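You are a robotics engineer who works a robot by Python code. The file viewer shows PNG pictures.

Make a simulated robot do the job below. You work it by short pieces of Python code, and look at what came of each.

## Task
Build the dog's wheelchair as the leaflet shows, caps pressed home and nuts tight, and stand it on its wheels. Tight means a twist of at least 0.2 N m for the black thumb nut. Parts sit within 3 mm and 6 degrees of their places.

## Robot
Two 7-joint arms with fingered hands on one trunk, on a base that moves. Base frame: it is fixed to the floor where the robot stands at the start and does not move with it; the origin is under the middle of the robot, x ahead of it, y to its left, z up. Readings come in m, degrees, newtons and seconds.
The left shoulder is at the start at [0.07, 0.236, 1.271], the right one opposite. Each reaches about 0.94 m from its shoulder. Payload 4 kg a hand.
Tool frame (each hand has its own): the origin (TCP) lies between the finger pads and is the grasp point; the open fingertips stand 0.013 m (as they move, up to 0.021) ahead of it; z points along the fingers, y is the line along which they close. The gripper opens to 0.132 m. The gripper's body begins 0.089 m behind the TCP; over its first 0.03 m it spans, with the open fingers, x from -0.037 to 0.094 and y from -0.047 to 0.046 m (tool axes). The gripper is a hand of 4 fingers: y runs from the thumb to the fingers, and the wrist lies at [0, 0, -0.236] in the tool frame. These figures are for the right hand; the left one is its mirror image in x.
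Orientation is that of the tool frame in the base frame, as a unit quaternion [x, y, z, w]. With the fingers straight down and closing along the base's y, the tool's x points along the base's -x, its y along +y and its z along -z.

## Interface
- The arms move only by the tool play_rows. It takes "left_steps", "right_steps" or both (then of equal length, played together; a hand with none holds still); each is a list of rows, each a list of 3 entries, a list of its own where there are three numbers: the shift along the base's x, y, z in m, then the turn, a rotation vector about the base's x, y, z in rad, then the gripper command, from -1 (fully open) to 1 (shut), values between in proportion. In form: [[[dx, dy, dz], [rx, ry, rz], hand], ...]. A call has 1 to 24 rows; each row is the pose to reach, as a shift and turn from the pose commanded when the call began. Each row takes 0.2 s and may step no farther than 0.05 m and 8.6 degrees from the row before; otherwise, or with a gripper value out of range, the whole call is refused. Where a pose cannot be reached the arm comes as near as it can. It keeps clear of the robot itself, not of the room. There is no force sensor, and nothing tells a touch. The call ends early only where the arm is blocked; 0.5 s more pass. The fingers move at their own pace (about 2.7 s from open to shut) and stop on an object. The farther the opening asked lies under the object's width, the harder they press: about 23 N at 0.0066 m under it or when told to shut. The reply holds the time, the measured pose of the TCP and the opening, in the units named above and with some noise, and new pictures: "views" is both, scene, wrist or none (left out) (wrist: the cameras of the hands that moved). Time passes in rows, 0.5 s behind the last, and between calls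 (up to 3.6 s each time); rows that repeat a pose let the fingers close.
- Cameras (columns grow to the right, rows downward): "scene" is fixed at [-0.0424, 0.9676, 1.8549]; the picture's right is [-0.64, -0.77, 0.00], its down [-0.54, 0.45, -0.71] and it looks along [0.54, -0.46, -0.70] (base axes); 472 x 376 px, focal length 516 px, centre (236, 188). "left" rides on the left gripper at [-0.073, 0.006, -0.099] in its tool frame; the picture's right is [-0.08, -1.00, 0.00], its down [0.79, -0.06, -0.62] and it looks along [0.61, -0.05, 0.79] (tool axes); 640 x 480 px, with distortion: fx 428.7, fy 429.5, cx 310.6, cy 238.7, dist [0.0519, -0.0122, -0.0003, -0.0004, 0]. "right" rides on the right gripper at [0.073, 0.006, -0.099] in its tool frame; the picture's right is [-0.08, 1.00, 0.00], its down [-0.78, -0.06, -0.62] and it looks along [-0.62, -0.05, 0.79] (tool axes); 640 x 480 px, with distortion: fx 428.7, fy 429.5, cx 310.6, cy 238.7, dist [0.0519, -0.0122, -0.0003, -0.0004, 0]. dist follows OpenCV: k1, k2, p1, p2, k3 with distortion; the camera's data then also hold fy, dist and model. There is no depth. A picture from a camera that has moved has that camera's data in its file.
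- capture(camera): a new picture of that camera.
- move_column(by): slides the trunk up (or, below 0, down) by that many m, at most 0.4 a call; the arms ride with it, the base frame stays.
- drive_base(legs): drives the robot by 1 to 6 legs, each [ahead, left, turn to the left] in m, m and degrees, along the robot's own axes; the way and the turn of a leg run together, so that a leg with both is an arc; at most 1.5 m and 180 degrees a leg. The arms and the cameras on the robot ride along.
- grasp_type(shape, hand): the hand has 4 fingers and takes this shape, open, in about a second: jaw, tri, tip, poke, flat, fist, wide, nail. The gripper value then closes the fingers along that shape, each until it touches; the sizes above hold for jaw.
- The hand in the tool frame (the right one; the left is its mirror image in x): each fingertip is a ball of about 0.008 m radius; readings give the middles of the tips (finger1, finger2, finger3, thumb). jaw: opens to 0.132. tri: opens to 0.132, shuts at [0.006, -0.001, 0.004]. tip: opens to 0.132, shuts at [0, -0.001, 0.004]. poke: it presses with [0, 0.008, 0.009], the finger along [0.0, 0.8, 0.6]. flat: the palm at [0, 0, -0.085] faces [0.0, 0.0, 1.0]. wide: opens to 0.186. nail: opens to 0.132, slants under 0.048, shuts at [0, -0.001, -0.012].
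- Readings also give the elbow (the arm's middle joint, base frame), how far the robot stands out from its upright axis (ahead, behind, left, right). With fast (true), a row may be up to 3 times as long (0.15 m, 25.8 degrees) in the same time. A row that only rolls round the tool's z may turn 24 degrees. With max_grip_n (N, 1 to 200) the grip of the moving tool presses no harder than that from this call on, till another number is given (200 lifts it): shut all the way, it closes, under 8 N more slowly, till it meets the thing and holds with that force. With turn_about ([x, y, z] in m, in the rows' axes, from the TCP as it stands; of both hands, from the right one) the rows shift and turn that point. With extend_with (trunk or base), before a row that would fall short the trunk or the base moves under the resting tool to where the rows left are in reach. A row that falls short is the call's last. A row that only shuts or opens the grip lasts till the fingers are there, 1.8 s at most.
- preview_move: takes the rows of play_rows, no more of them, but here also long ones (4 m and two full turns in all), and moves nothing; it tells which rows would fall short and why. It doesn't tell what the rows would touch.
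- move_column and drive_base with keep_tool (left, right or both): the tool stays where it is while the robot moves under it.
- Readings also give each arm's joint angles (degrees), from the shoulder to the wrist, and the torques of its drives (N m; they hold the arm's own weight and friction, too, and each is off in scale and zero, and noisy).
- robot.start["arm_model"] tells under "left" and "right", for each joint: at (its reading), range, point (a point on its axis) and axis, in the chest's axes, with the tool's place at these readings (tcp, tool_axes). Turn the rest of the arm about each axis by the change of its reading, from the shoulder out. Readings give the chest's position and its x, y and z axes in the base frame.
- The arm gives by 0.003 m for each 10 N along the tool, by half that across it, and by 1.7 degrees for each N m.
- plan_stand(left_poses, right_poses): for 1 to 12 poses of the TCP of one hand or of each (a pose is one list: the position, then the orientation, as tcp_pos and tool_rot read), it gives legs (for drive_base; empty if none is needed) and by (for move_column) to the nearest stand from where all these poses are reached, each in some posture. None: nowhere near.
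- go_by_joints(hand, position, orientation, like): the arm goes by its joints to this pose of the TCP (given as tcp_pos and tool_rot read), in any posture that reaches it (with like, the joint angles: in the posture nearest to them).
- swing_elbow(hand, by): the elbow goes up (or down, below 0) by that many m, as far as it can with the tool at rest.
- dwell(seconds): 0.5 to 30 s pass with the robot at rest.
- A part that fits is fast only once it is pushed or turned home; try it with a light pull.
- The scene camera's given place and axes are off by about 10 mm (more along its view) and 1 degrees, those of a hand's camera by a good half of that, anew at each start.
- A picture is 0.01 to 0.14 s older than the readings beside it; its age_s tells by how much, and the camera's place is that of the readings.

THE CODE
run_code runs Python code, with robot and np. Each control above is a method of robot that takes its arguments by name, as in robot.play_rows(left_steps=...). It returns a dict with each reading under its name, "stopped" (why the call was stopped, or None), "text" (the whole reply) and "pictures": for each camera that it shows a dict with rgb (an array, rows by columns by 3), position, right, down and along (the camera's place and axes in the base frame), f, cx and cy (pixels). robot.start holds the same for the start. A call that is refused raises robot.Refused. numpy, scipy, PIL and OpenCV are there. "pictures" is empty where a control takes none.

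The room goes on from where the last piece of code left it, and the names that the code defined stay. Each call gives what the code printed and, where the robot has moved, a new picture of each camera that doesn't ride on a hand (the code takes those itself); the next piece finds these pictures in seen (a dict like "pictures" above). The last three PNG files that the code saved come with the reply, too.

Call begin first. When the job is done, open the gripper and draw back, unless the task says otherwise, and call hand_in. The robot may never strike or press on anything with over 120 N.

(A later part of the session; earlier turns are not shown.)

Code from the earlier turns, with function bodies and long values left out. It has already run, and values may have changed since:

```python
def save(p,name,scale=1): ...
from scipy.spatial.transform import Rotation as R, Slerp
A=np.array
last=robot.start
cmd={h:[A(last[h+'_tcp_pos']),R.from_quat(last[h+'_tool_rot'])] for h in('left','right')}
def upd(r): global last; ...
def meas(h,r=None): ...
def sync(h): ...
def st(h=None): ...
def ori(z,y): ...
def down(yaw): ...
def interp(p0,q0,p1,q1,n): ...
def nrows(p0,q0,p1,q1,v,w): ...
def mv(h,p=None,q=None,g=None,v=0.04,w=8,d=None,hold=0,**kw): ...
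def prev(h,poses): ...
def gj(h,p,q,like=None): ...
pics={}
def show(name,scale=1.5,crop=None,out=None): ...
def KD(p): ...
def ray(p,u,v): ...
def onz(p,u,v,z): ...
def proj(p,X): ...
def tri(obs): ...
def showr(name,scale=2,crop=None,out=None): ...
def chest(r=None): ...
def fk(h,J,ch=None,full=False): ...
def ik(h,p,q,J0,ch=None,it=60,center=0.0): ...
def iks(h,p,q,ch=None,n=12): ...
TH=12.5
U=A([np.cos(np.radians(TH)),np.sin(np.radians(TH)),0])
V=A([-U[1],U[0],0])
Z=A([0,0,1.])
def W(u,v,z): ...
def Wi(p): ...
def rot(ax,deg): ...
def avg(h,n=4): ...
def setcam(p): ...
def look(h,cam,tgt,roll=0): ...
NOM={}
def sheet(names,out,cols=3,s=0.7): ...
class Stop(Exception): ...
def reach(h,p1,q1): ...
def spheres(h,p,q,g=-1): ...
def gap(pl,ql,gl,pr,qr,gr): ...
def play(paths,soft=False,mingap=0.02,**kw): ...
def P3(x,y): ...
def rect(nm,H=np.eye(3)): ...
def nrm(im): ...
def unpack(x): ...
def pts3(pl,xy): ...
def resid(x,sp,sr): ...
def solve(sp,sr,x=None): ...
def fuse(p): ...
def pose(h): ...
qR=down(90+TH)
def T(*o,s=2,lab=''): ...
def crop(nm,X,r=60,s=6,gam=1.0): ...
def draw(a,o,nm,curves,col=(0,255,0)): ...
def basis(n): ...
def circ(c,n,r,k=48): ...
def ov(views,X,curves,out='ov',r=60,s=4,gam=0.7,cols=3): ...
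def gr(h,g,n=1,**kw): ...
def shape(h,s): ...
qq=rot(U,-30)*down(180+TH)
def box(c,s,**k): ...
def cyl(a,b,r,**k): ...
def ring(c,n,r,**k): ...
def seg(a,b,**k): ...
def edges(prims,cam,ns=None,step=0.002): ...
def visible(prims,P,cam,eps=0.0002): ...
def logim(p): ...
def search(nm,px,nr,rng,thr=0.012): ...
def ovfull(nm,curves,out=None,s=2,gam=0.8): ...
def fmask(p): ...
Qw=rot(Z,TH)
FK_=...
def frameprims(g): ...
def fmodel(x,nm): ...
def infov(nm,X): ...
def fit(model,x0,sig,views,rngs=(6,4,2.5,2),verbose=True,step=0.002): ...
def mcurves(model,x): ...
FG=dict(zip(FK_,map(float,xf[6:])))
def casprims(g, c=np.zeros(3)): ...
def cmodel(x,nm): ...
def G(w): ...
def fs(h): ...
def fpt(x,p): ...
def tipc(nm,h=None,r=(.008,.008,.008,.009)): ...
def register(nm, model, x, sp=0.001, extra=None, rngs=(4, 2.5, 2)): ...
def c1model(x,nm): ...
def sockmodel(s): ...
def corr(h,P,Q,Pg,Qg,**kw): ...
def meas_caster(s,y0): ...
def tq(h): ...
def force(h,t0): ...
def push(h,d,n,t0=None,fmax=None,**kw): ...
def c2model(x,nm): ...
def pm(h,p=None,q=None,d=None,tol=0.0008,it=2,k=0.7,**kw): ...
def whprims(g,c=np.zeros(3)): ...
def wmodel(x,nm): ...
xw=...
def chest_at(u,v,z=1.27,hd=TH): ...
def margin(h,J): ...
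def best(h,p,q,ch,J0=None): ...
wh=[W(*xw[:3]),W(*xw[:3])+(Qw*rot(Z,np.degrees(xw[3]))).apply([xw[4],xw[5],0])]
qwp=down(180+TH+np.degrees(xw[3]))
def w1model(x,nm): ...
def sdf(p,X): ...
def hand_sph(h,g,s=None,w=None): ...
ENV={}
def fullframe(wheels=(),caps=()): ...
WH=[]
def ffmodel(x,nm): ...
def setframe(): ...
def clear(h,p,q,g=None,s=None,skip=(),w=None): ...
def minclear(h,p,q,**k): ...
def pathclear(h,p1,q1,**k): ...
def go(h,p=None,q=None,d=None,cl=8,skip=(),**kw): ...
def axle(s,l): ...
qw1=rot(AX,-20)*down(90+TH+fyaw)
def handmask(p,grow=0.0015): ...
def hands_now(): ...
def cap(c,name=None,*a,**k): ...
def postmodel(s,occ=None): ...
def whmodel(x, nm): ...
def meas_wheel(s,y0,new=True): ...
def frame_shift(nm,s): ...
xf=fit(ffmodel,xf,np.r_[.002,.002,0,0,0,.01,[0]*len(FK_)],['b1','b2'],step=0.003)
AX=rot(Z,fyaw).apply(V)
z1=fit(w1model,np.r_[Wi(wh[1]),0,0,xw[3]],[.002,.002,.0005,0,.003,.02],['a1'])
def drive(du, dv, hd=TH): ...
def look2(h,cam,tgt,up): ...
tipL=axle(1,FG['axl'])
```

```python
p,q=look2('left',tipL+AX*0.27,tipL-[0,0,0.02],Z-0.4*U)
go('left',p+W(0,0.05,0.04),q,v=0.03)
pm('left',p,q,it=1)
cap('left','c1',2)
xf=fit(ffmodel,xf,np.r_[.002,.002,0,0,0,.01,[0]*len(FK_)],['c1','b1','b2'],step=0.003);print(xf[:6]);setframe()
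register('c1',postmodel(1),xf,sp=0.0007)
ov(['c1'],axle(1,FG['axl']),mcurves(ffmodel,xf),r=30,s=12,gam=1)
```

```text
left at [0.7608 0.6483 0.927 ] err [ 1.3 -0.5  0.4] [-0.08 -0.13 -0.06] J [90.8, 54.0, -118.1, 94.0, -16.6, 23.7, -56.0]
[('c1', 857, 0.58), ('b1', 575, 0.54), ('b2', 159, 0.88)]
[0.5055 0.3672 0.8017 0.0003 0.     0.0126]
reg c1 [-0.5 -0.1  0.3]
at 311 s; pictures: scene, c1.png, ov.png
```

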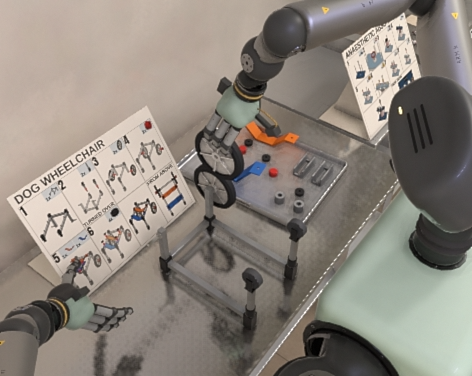

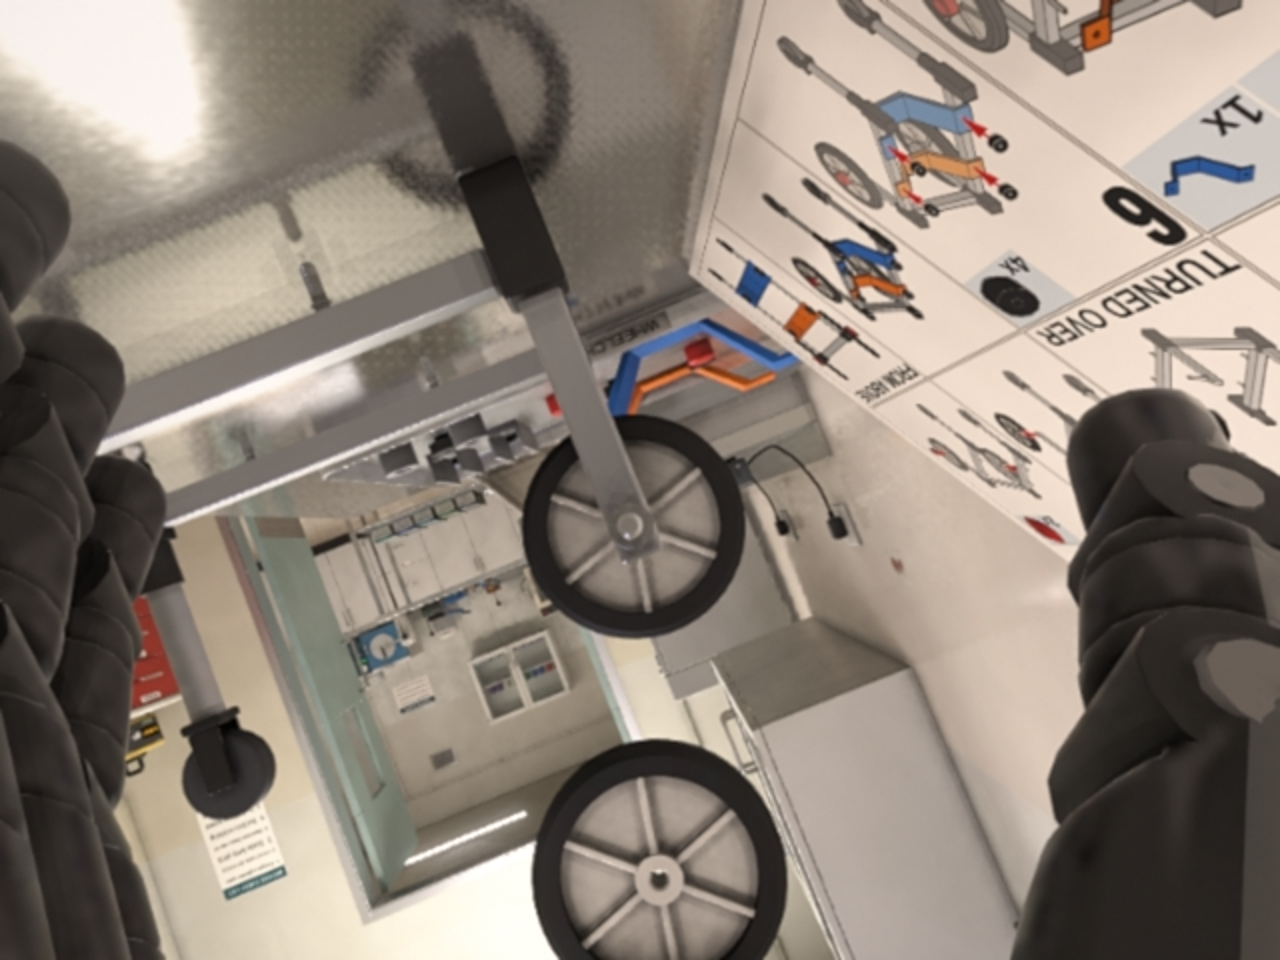

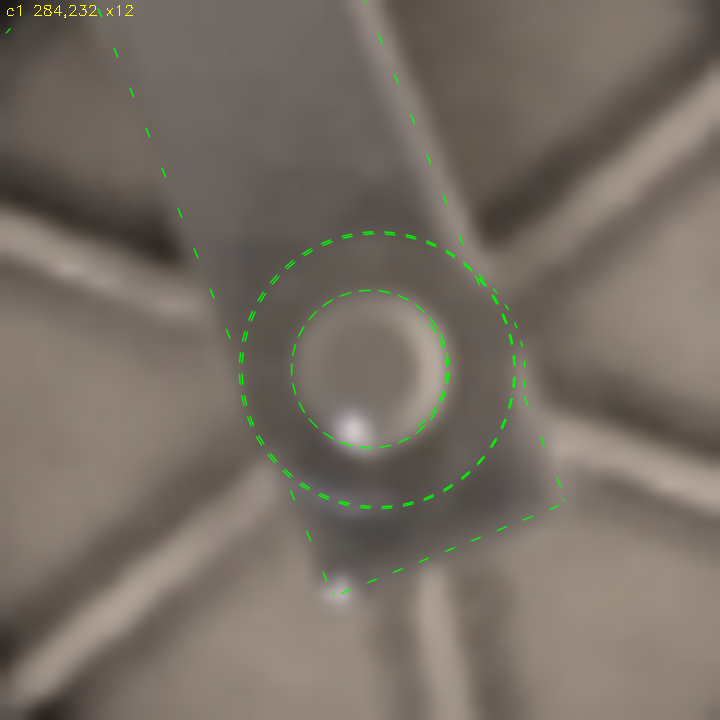

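```python
fyaw=np.degrees(xf[5]);AX=rot(Z,fyaw).apply(V);qw1=rot(AX,-20)*down(90+TH+fyaw);Qwg=Qw*rot(Z,90+fyaw)
cw=axle(1,FG['axl']+0.011+0.010);pt=cw-qw1.apply([0,-0.001,0.0575])
go('right',pt+AX*0.012+[0,0,0.14],qw1,v=0.03)
go('right',pt+AX*0.012,qw1,v=0.02)
pm('right',pt,qw1,v=0.006,it=1)
y,P,Q=meas_wheel(1,np.r_[Wi(cw),0,0,0])
show('b2',2)
```

```text
right at [0.7388 0.5239 0.9924] err [-0.1  0.3 -0.3] [0.02 0.2  0.26] J [114.4, 2.4, -118.8, 93.4, -60.6, 2.6, 89.5]
reg b1 [-0.5 -0.3  0.8]
reg b2 [-0.1 -0.3 -0.2]
[('b1', 154, 0.51), ('b2', 69, 0.73)]
hub face - axle tip [-1.59 11.42 -0.69] rot [-0.04  0.    0.45] sd [0.13 0.19 0.13 4.43 0.   2.83]
at 316 s; pictures: scene, ov.png, ov2.png, b2.png
```

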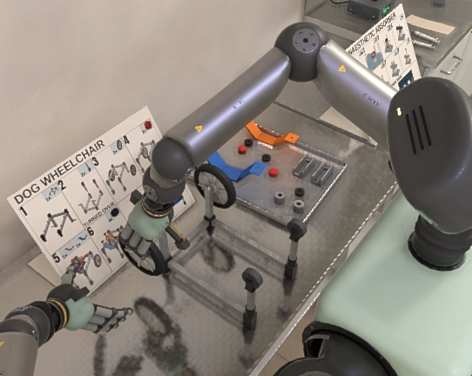

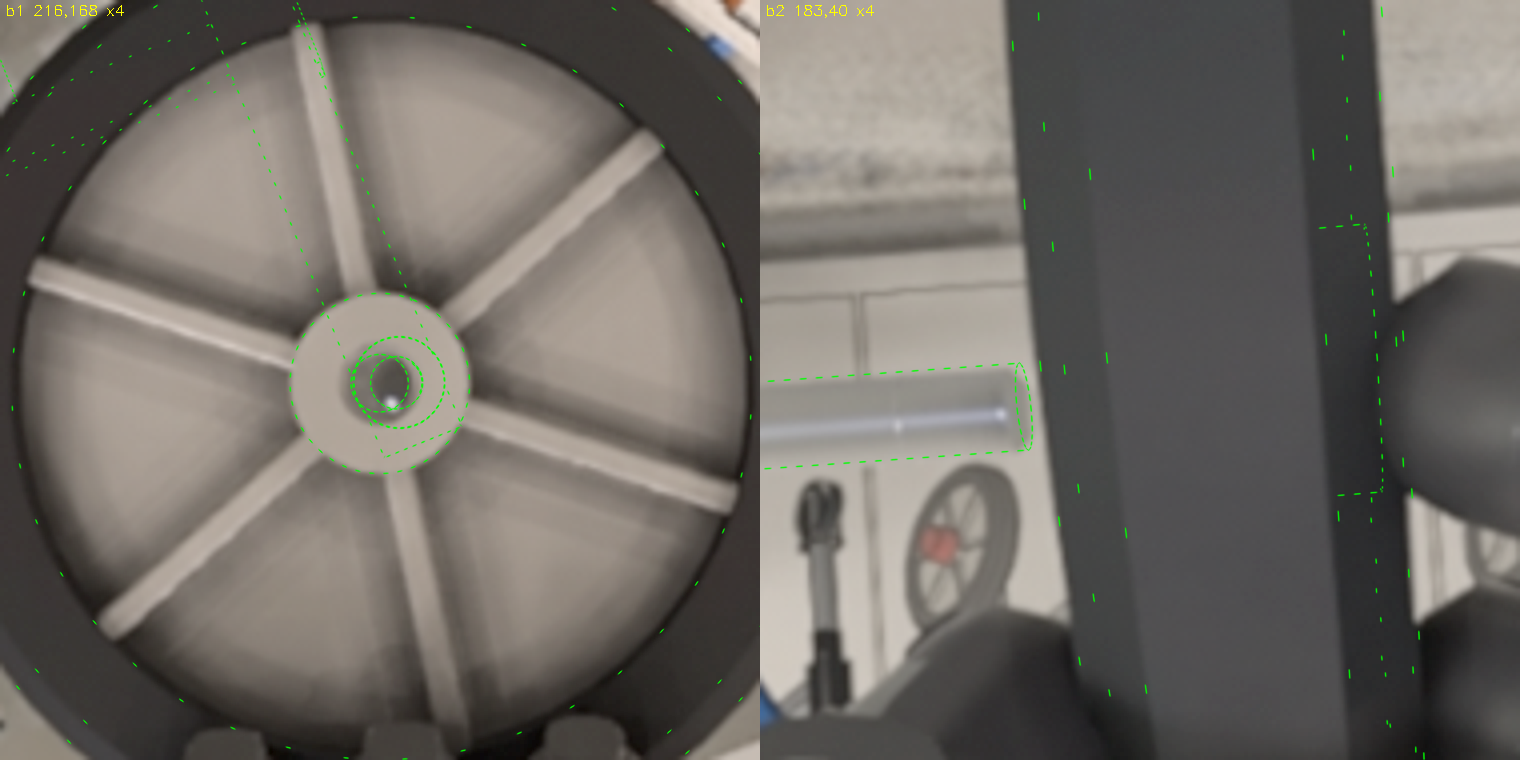

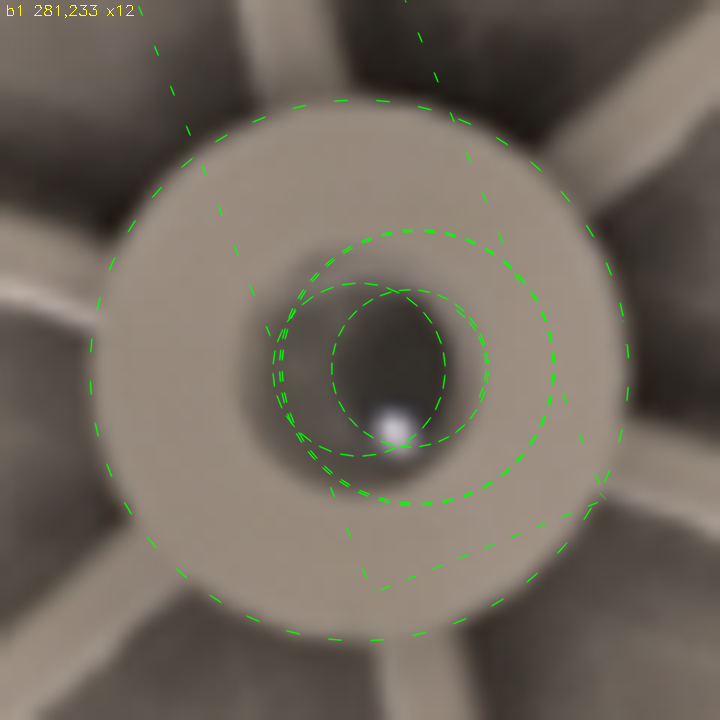

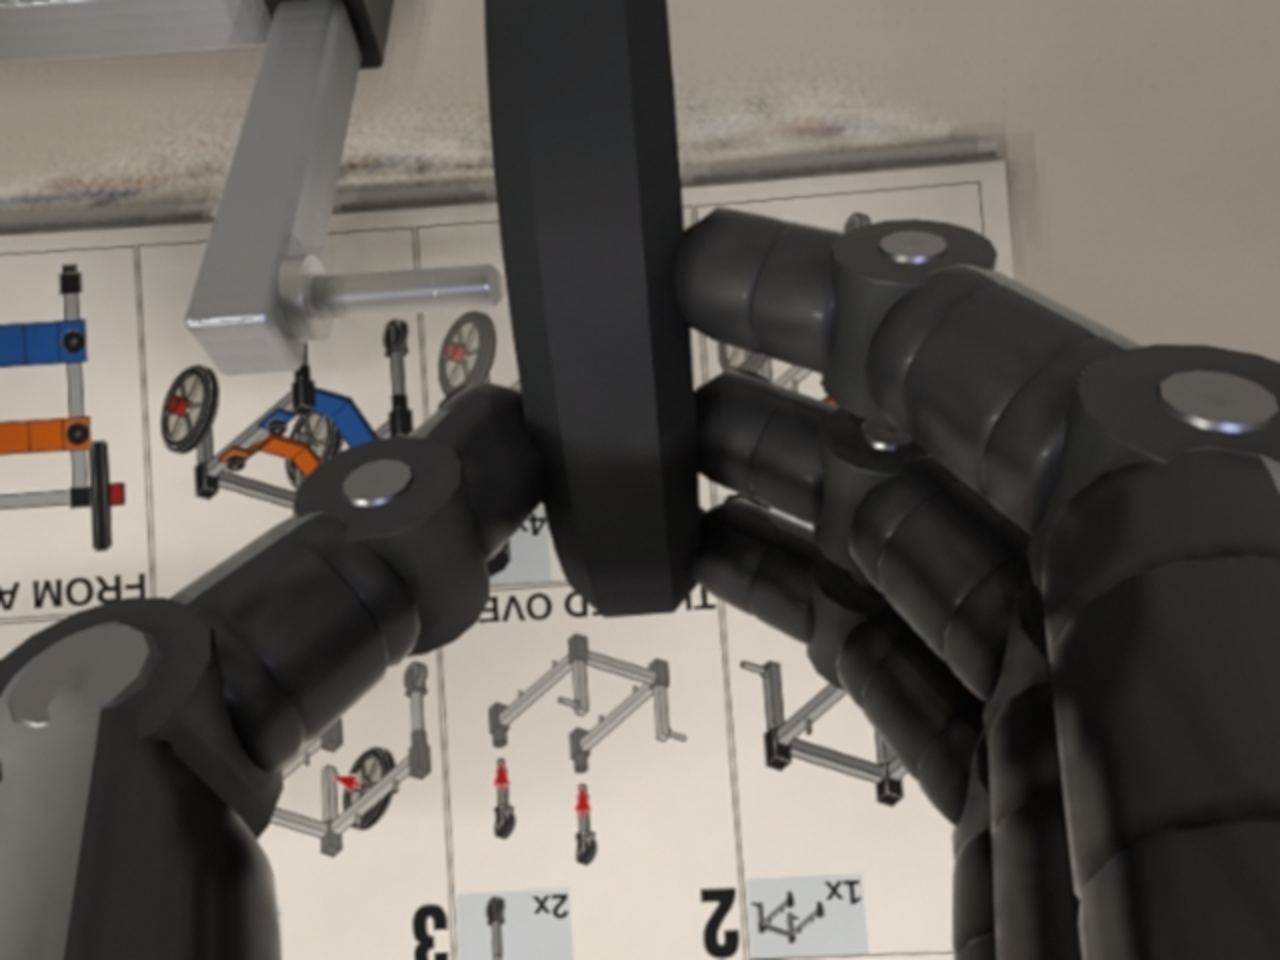

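```python
for gp in(0.004,0.0015):
    cg=axle(1,FG['axl']+0.011+gp)
    corr('right',P,Q,cg,Qwg,v=0.003,hold=2)
    y,P,Q=meas_wheel(1,np.r_[Wi(cg),0,0,0])
```

```text
reg b1 [-0.5 -0.2  0.9]
reg b2 [ 0.1  0.  -0.2]
[('b1', 153, 0.36), ('b2', 88, 0.6)]
hub face - axle tip [ 1.6   5.56 -0.52] rot [1.35 0.   1.92] sd [0.12 0.1  0.13 1.09 0.   2.03]
reg b1 [-0.5 -0.2  0.9]
reg b2 [-0.6 -0.2 -0.4]
[('b1', 161, 0.33), ('b2', 79, 0.61)]
hub face - axle tip [-0.93  2.15 -0.62] rot [ 0.03  0.   -0.01] sd [0.12 0.1  0.13 1.61 0.   3.15]
at 318 s; pictures: scene, ov.png, ov2.png
```

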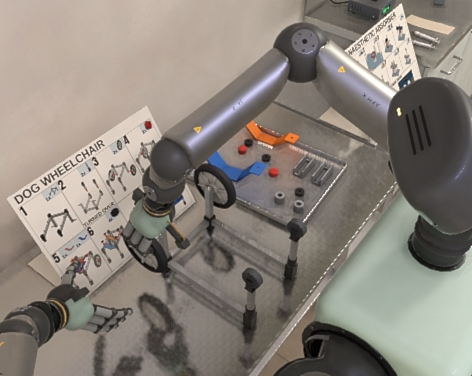

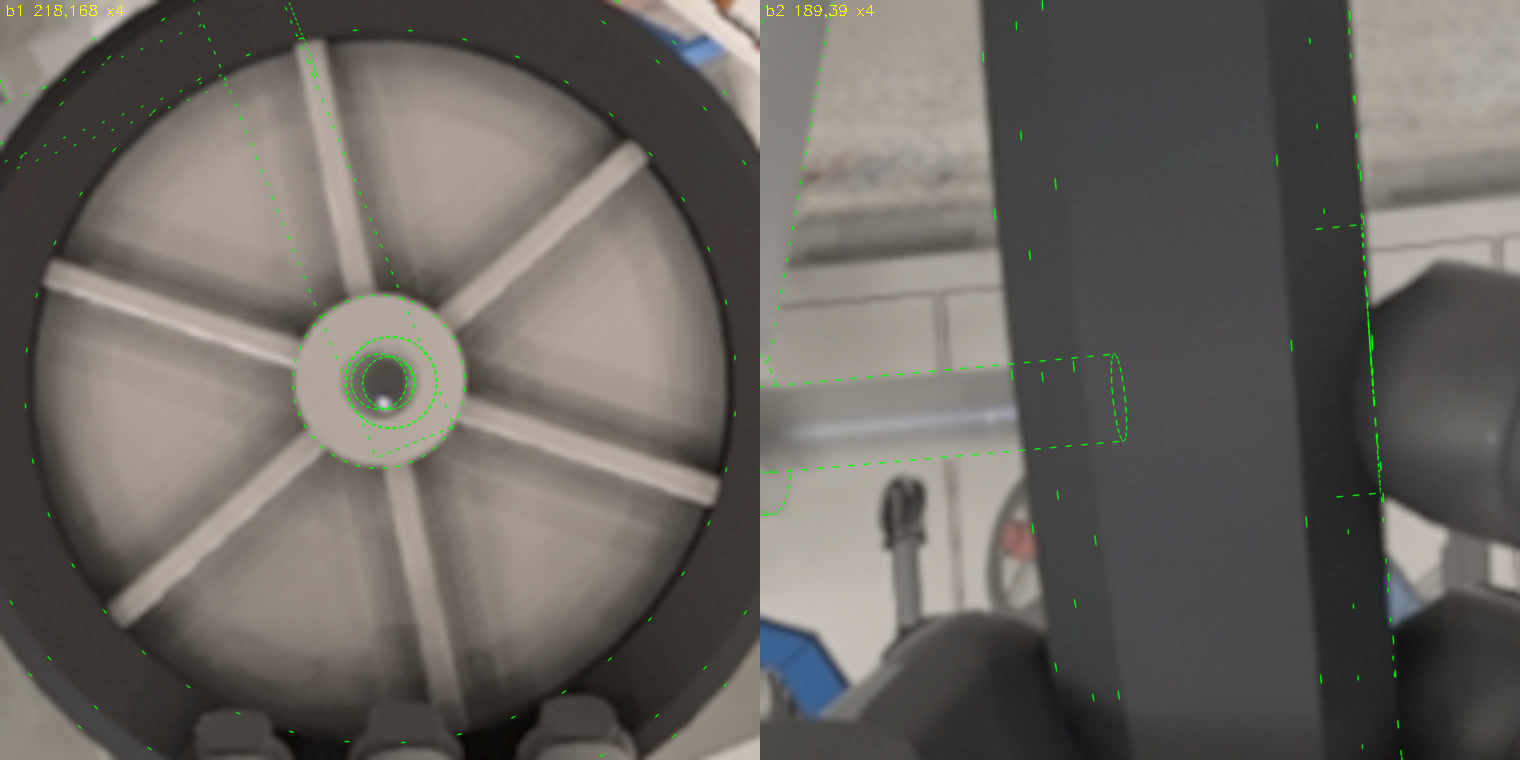

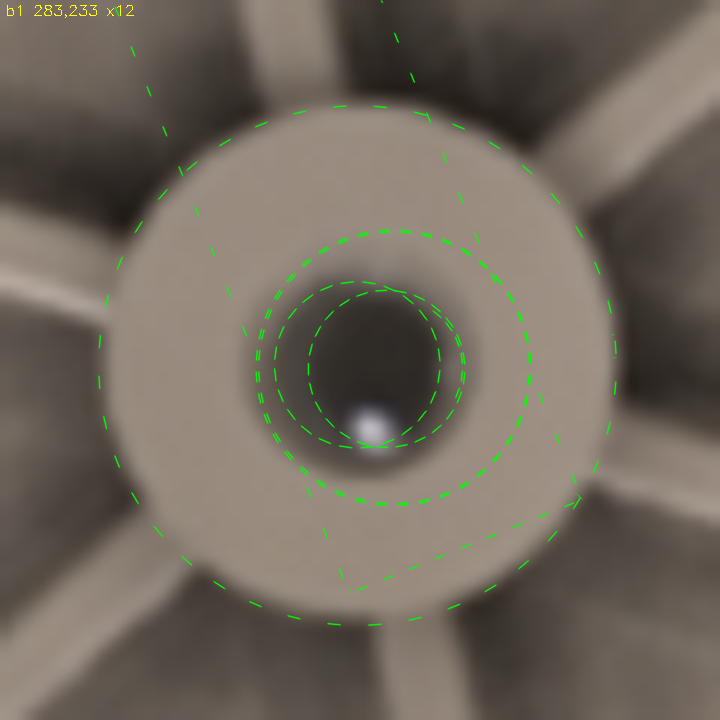

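```python
a,b=pose('right');print('tool vs nominal',Wi(np.degrees((b*qw1.inv()).as_rotvec())))
def meas_wheel(s,y0,new=True):
    if new: cap('left','b1',sv=False);cap('right','b2',sv=False)
    for n in('b1','b2'):register(n,postmodel(s),xf,sp=0.0007)
    a,b=pics['b2']['pose'];y0=np.r_[Wi(a+b.apply([0,-0.001,0.0575])),Wi((b*qw1.inv()).as_rotvec())]
    y=fit(whmodel,y0,[.002,.001,.002,.002,0,.002],['b1','b2'],rngs=(6,4,2.5,2))
    _,P,Q=whmodel(y,None);ax=Q.apply([1,0,0]);face=P-s*ax*0.011
    e=rot(Z,-fyaw).apply(Wi(face-axle(s,FG['axl'])));print('hub face - axle tip',(e*1000).round(2),'rot',np.degrees(y[3:6]).round(2),'vs hand',((y-y0)[:3]*1000).round(2))
    ov(['b1','b2'],face,lambda n:mcurves(whmodel,y)(n)+mcurves(fmodel,xf)(n),r=95,s=4)
    ov(['b1'],face,lambda n:mcurves(whmodel,y)(n)+mcurves(fmodel,xf)(n),r=30,s=12,out='ov2',gam=1)
    return y,P,Q
dq=qw1*b.inv()
corr('right',P,Qwg,P+0.6*(cg-P),dq*Qwg,v=0.003,hold=2)
y,P,Q=meas_wheel(1,None)
```

```text
tool vs nominal [-1.1351  0.0661 -2.3125]
reg b1 [-0.5 -0.2  0.8]
reg b2 [-0.4 -0.1 -0.4]
[('b1', 157, 0.44), ('b2', 60, 0.95)]
hub face - axle tip [ 0.16 -0.73  0.11] rot [-0.36  0.31 -0.11] vs hand [-1.23  0.69 -0.3 ]
at 319 s; pictures: scene, ov.png, ov2.png
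```

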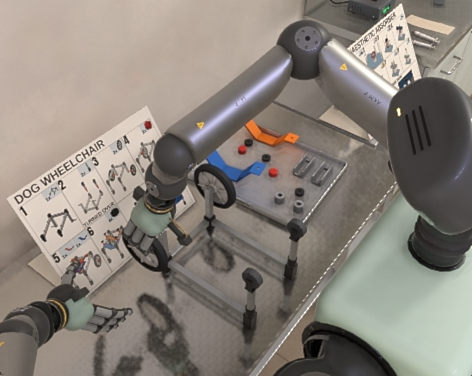

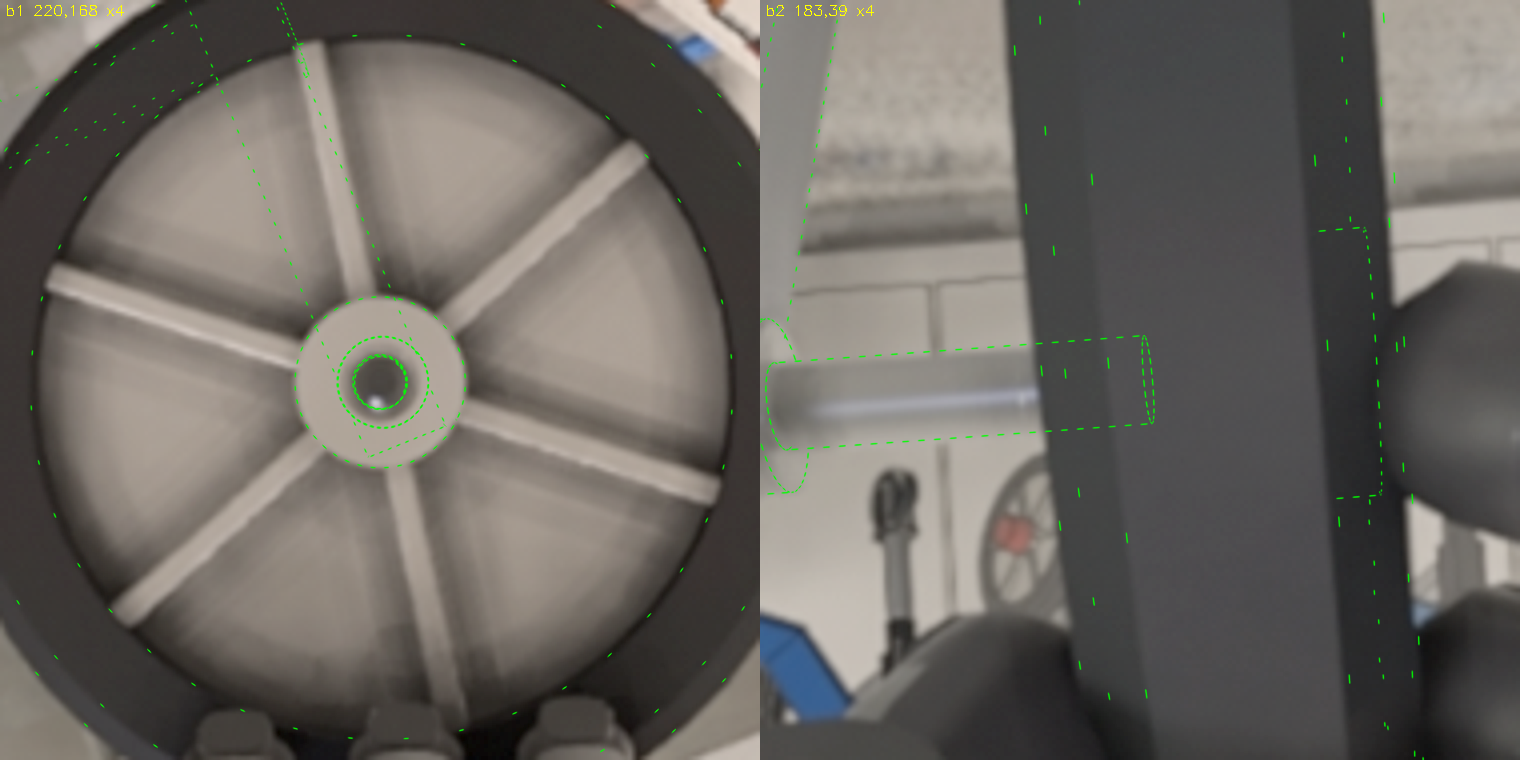

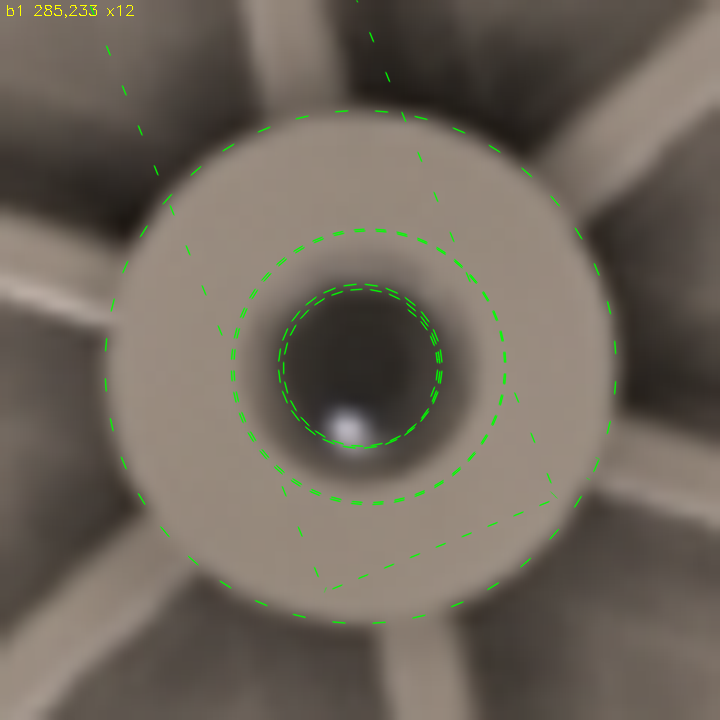

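```python
print(frame_shift('b2',1),Wi(pose('right')[0]))
tot=0
for d in(0.006,0.010,0.010,0.006,0.002,0.002):
    mv('right',d=-AX*d,v=0.002);tot+=d
    cap('right','b2',sv=False);cap('left','b1',sv=False);sh=frame_shift('b2',1);print(round(tot,3),sh.round(1),frame_shift('b1',1).round(1),Wi(pose('right')[0]))
    if abs(sh[1])>1.8:break
print('home would be',Wi(axle(1,FG['coll']+.011)))
ov(['b1','b2'],axle(1,0.025),lambda n:mcurves(fmodel,xf)(n),r=95,s=4)
```

```text
[-0.5447  0.0001 -0.1727] [0.7407 0.5125 0.9932]
0.006 [-0.  -0.8 -0.1] [-0.5 -1.2  0.4] [0.7409 0.5053 0.9933]
0.016 [-0.7 -0.  -0.1] [-0.9 -1.4  0.5] [0.7408 0.4969 0.994 ]
0.026 [ 0.8 -0.6  0. ] [-0.8 -1.5  0.5] [0.7426 0.4854 0.995 ]
0.032 [-0.2 -1.1  0. ] [-0.7 -1.9  0.5] [0.741  0.4788 0.9945]
0.034 [-0.2 -1.8  0.1] [-0.6 -2.1  0.5] [0.7409 0.4766 0.9947]
0.036 [0.7 0.8 0.1] [-0.7 -3.4  0.7] [0.7421 0.4749 0.995 ]
home would be [0.7591 0.4778 0.9387]
at 325 s; pictures: scene, ov.png
```

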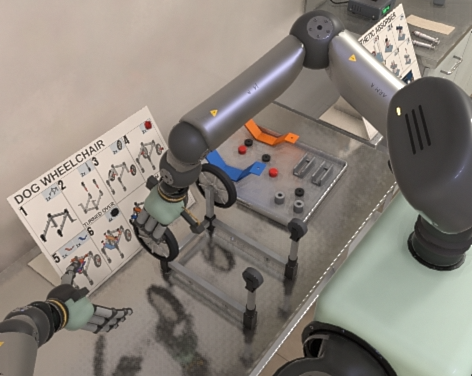

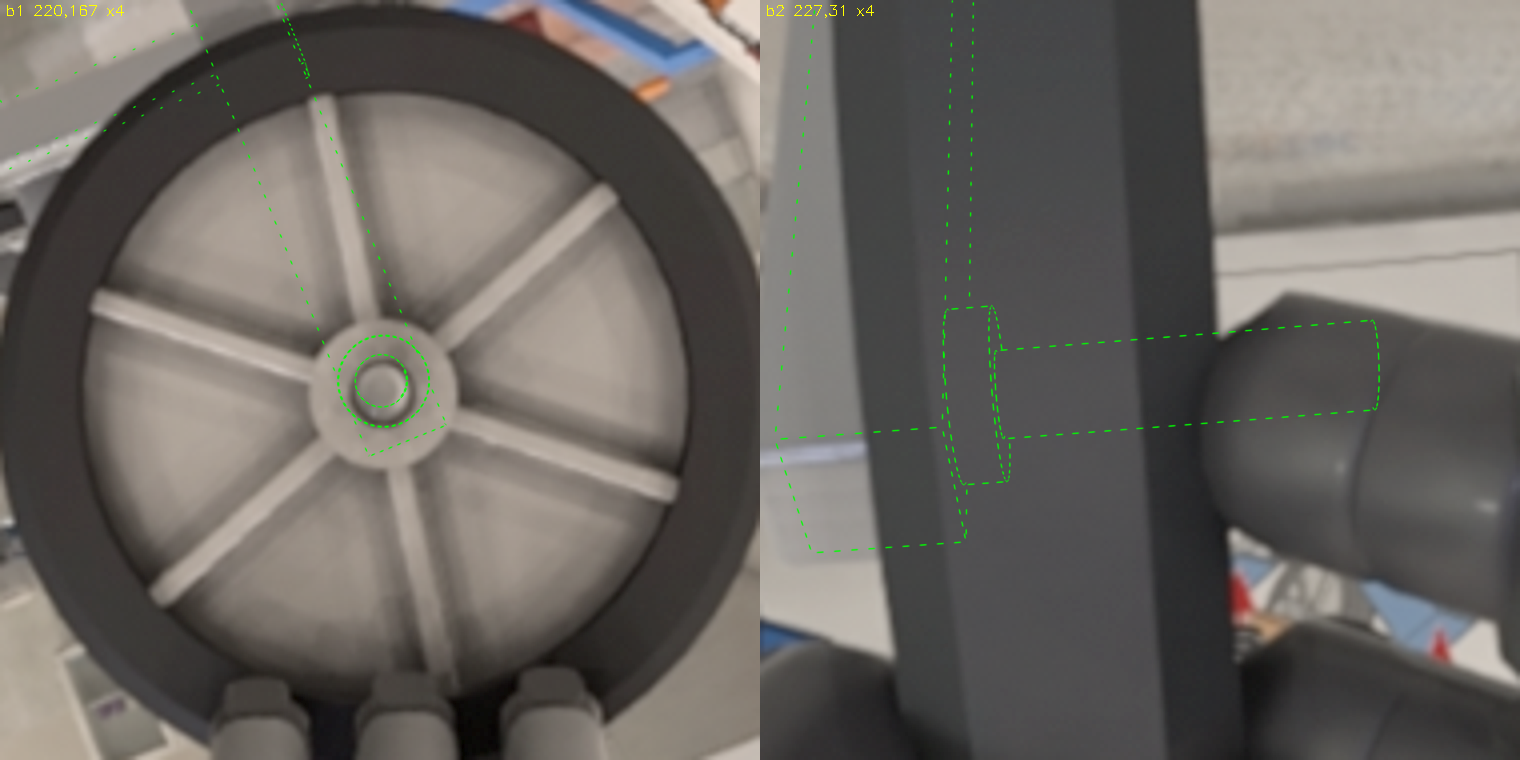

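```python
mv('right',d=AX*0.0015+[0,0,-0.001],v=0.002)
gr('right',G(0.024));gr('right',G(0.04))
mv('right',d=-cmd['right'][1].apply([0,0,0.05]),v=0.012)
fs('right');WH[:]=[-1,1];setframe()
cap('right','b2',sv=False);cap('left','b1',sv=False)
gr('right',-1)
go('right',W(0.66,0.37,1.10),rot(V,-5)*qR,hold=2);cap('right','b3',sv=False)
xf=fit(ffmodel,xf,np.r_[.002,.002,0,0,0,.01,[0]*len(FK_)],['b1','b2','b3'],step=0.003);print(xf[:6]);setframe()
fyaw=np.degrees(xf[5]);AX=rot(Z,fyaw).apply(V)
ovfull('b2',mcurves(ffmodel,xf));ovfull('b3',mcurves(ffmodel,xf))
```

```text
[('b1', 777, 0.65), ('b2', 77, 1.01), ('b3', 772, 0.81)]
[0.5049 0.3663 0.8017 0.0003 0.     0.006 ]
at 333 s; pictures: scene, o_b2.png, o_b3.png
```

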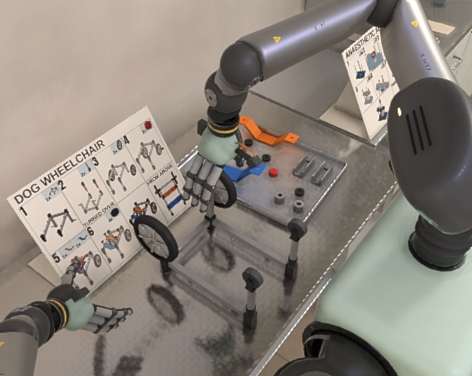

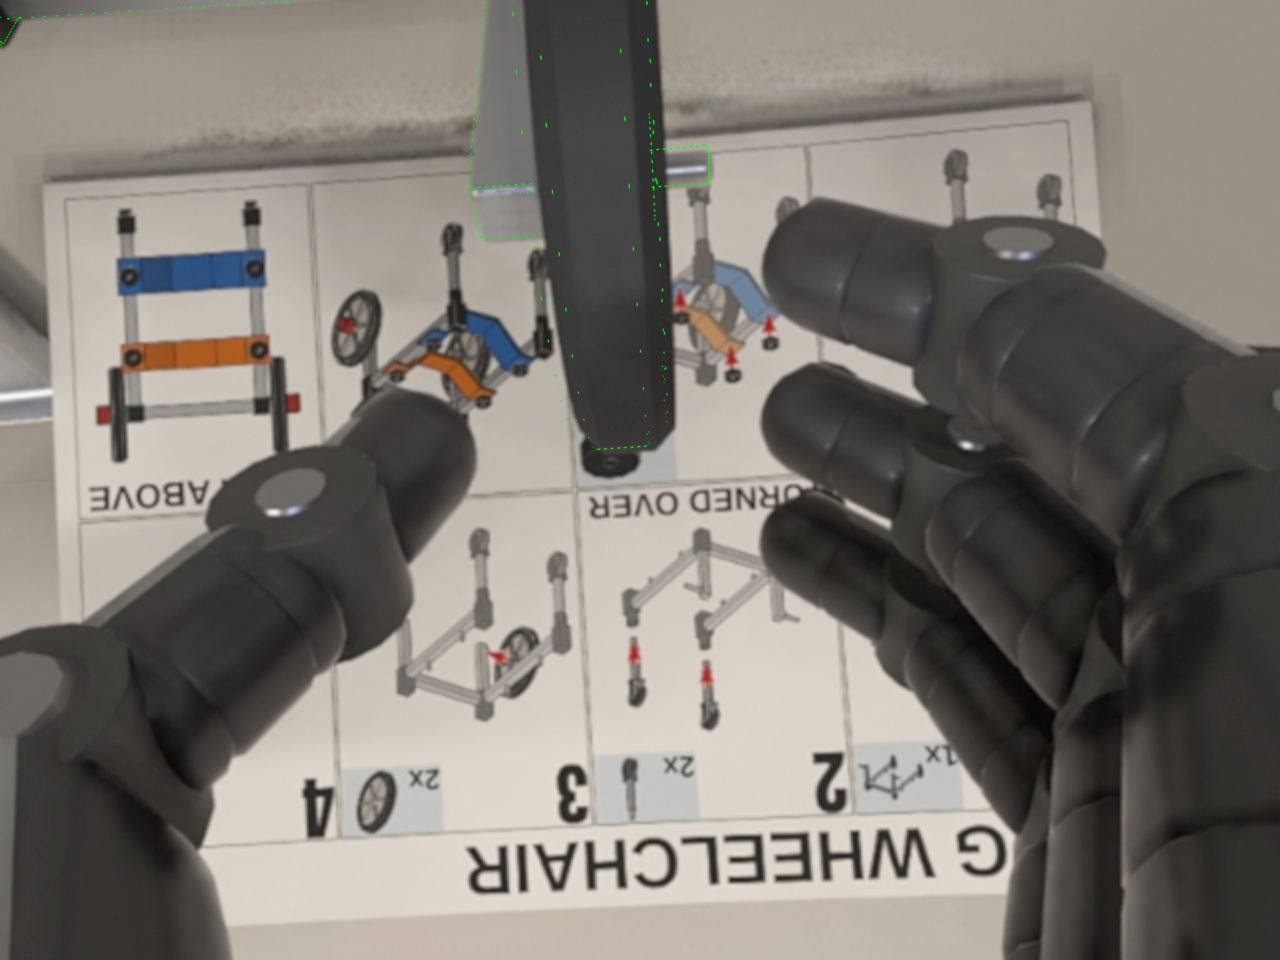

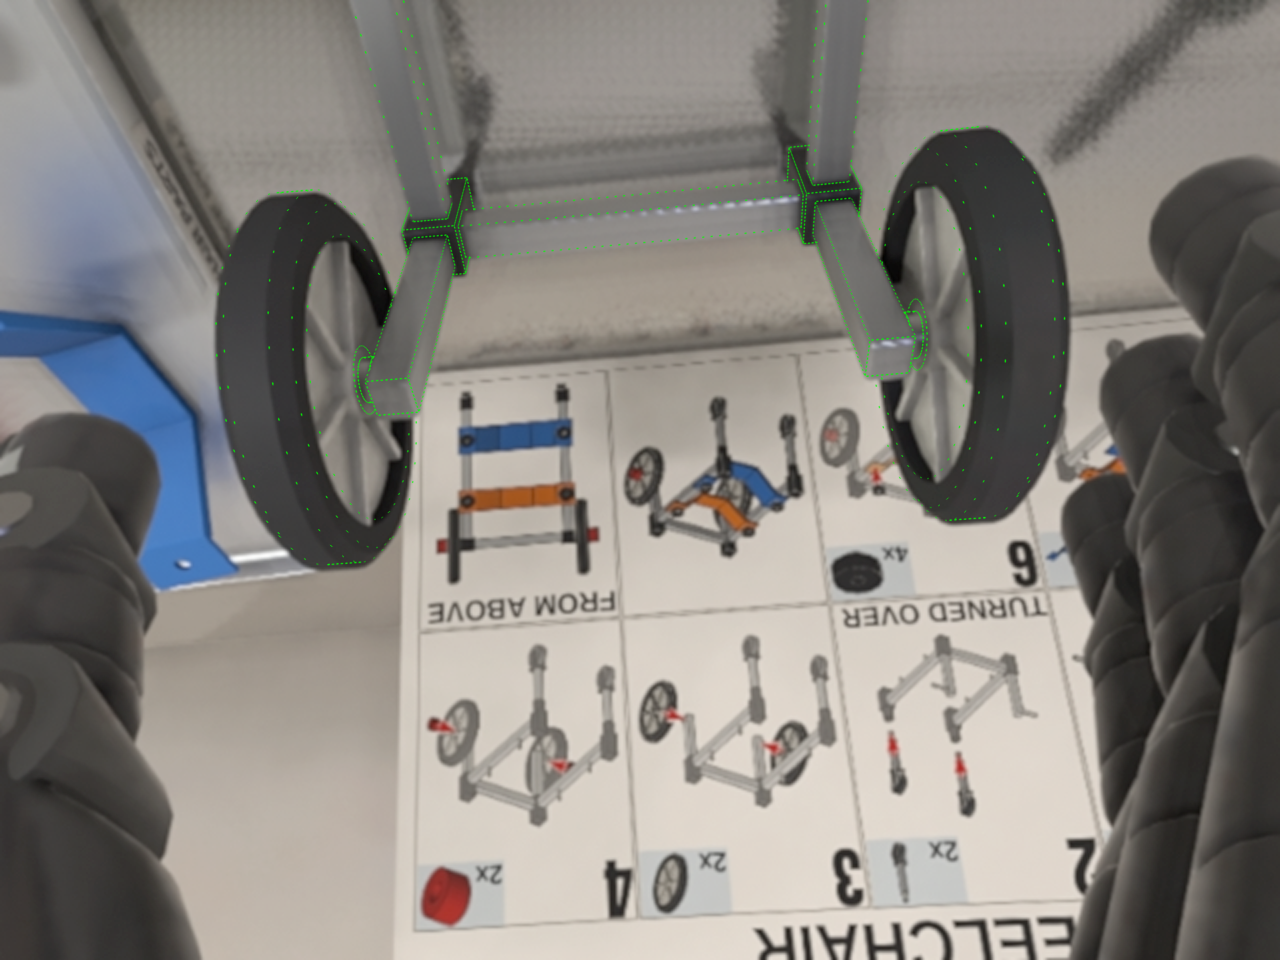

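```python
ZT=0.806
def smallmodel(x,nm):
    z0,rc,hc,rn,hn,rb=x[:6];pr=[]
    for i in range(2):
        c=A([x[6+2*i],x[7+2*i],z0]);pr.append(cyl(c,c+[0,0,hc],rc))
    for i in range(4):
        c=A([x[10+2*i],x[11+2*i],z0]);pr+=[cyl(c,c+[0,0,hn],rn),ring(c+[0,0,hn],Z,rb)]
    return pr,np.zeros(3),Qw
xs0=A([ZT,.012,.016,.014,.012,.003,.746,.0136,.8757,-.0103,.6405,.0343,.7978,-.0241,.8804,-.0485,.9599,-.0287])
sv_=['t1','t2','t3','w1','a1','pf_jaw']
xs=fit(smallmodel,xs0,[.002]*6+[.003]*12,sv_,rngs=(6,4,2.5,2));print(xs[:6],xs[6:].reshape(-1,2))
ov(sv_,W(.77,0,.815),mcurves(smallmodel,xs),r=75,s=3)
ov(['t2','a1','w1'],W(.6405,.0343,.815),mcurves(smallmodel,xs),r=30,s=8,out='ov2',gam=.5)
ov(['t2','a1'],W(.7978,-.0241,.815),[],r=30,s=10,out='ov3',gam=.5)
```

```text
[('t1', 468, 0.36), ('t2', 408, 0.57), ('t3', 476, 0.36), ('w1', 356, 0.63), ('a1', 197, 0.5), ('pf_jaw', 415, 0.32)]
[0.8088 0.0126 0.0113 0.0131 0.0108 0.0027] [[ 0.7448  0.0128]
 [ 0.8776 -0.0111]
 [ 0.6393  0.0343]
 [ 0.7979 -0.0243]
 [ 0.8828 -0.0496]
 [ 0.963  -0.0296]]
at 333 s; pictures: ov.png, ov2.png, ov3.png
```

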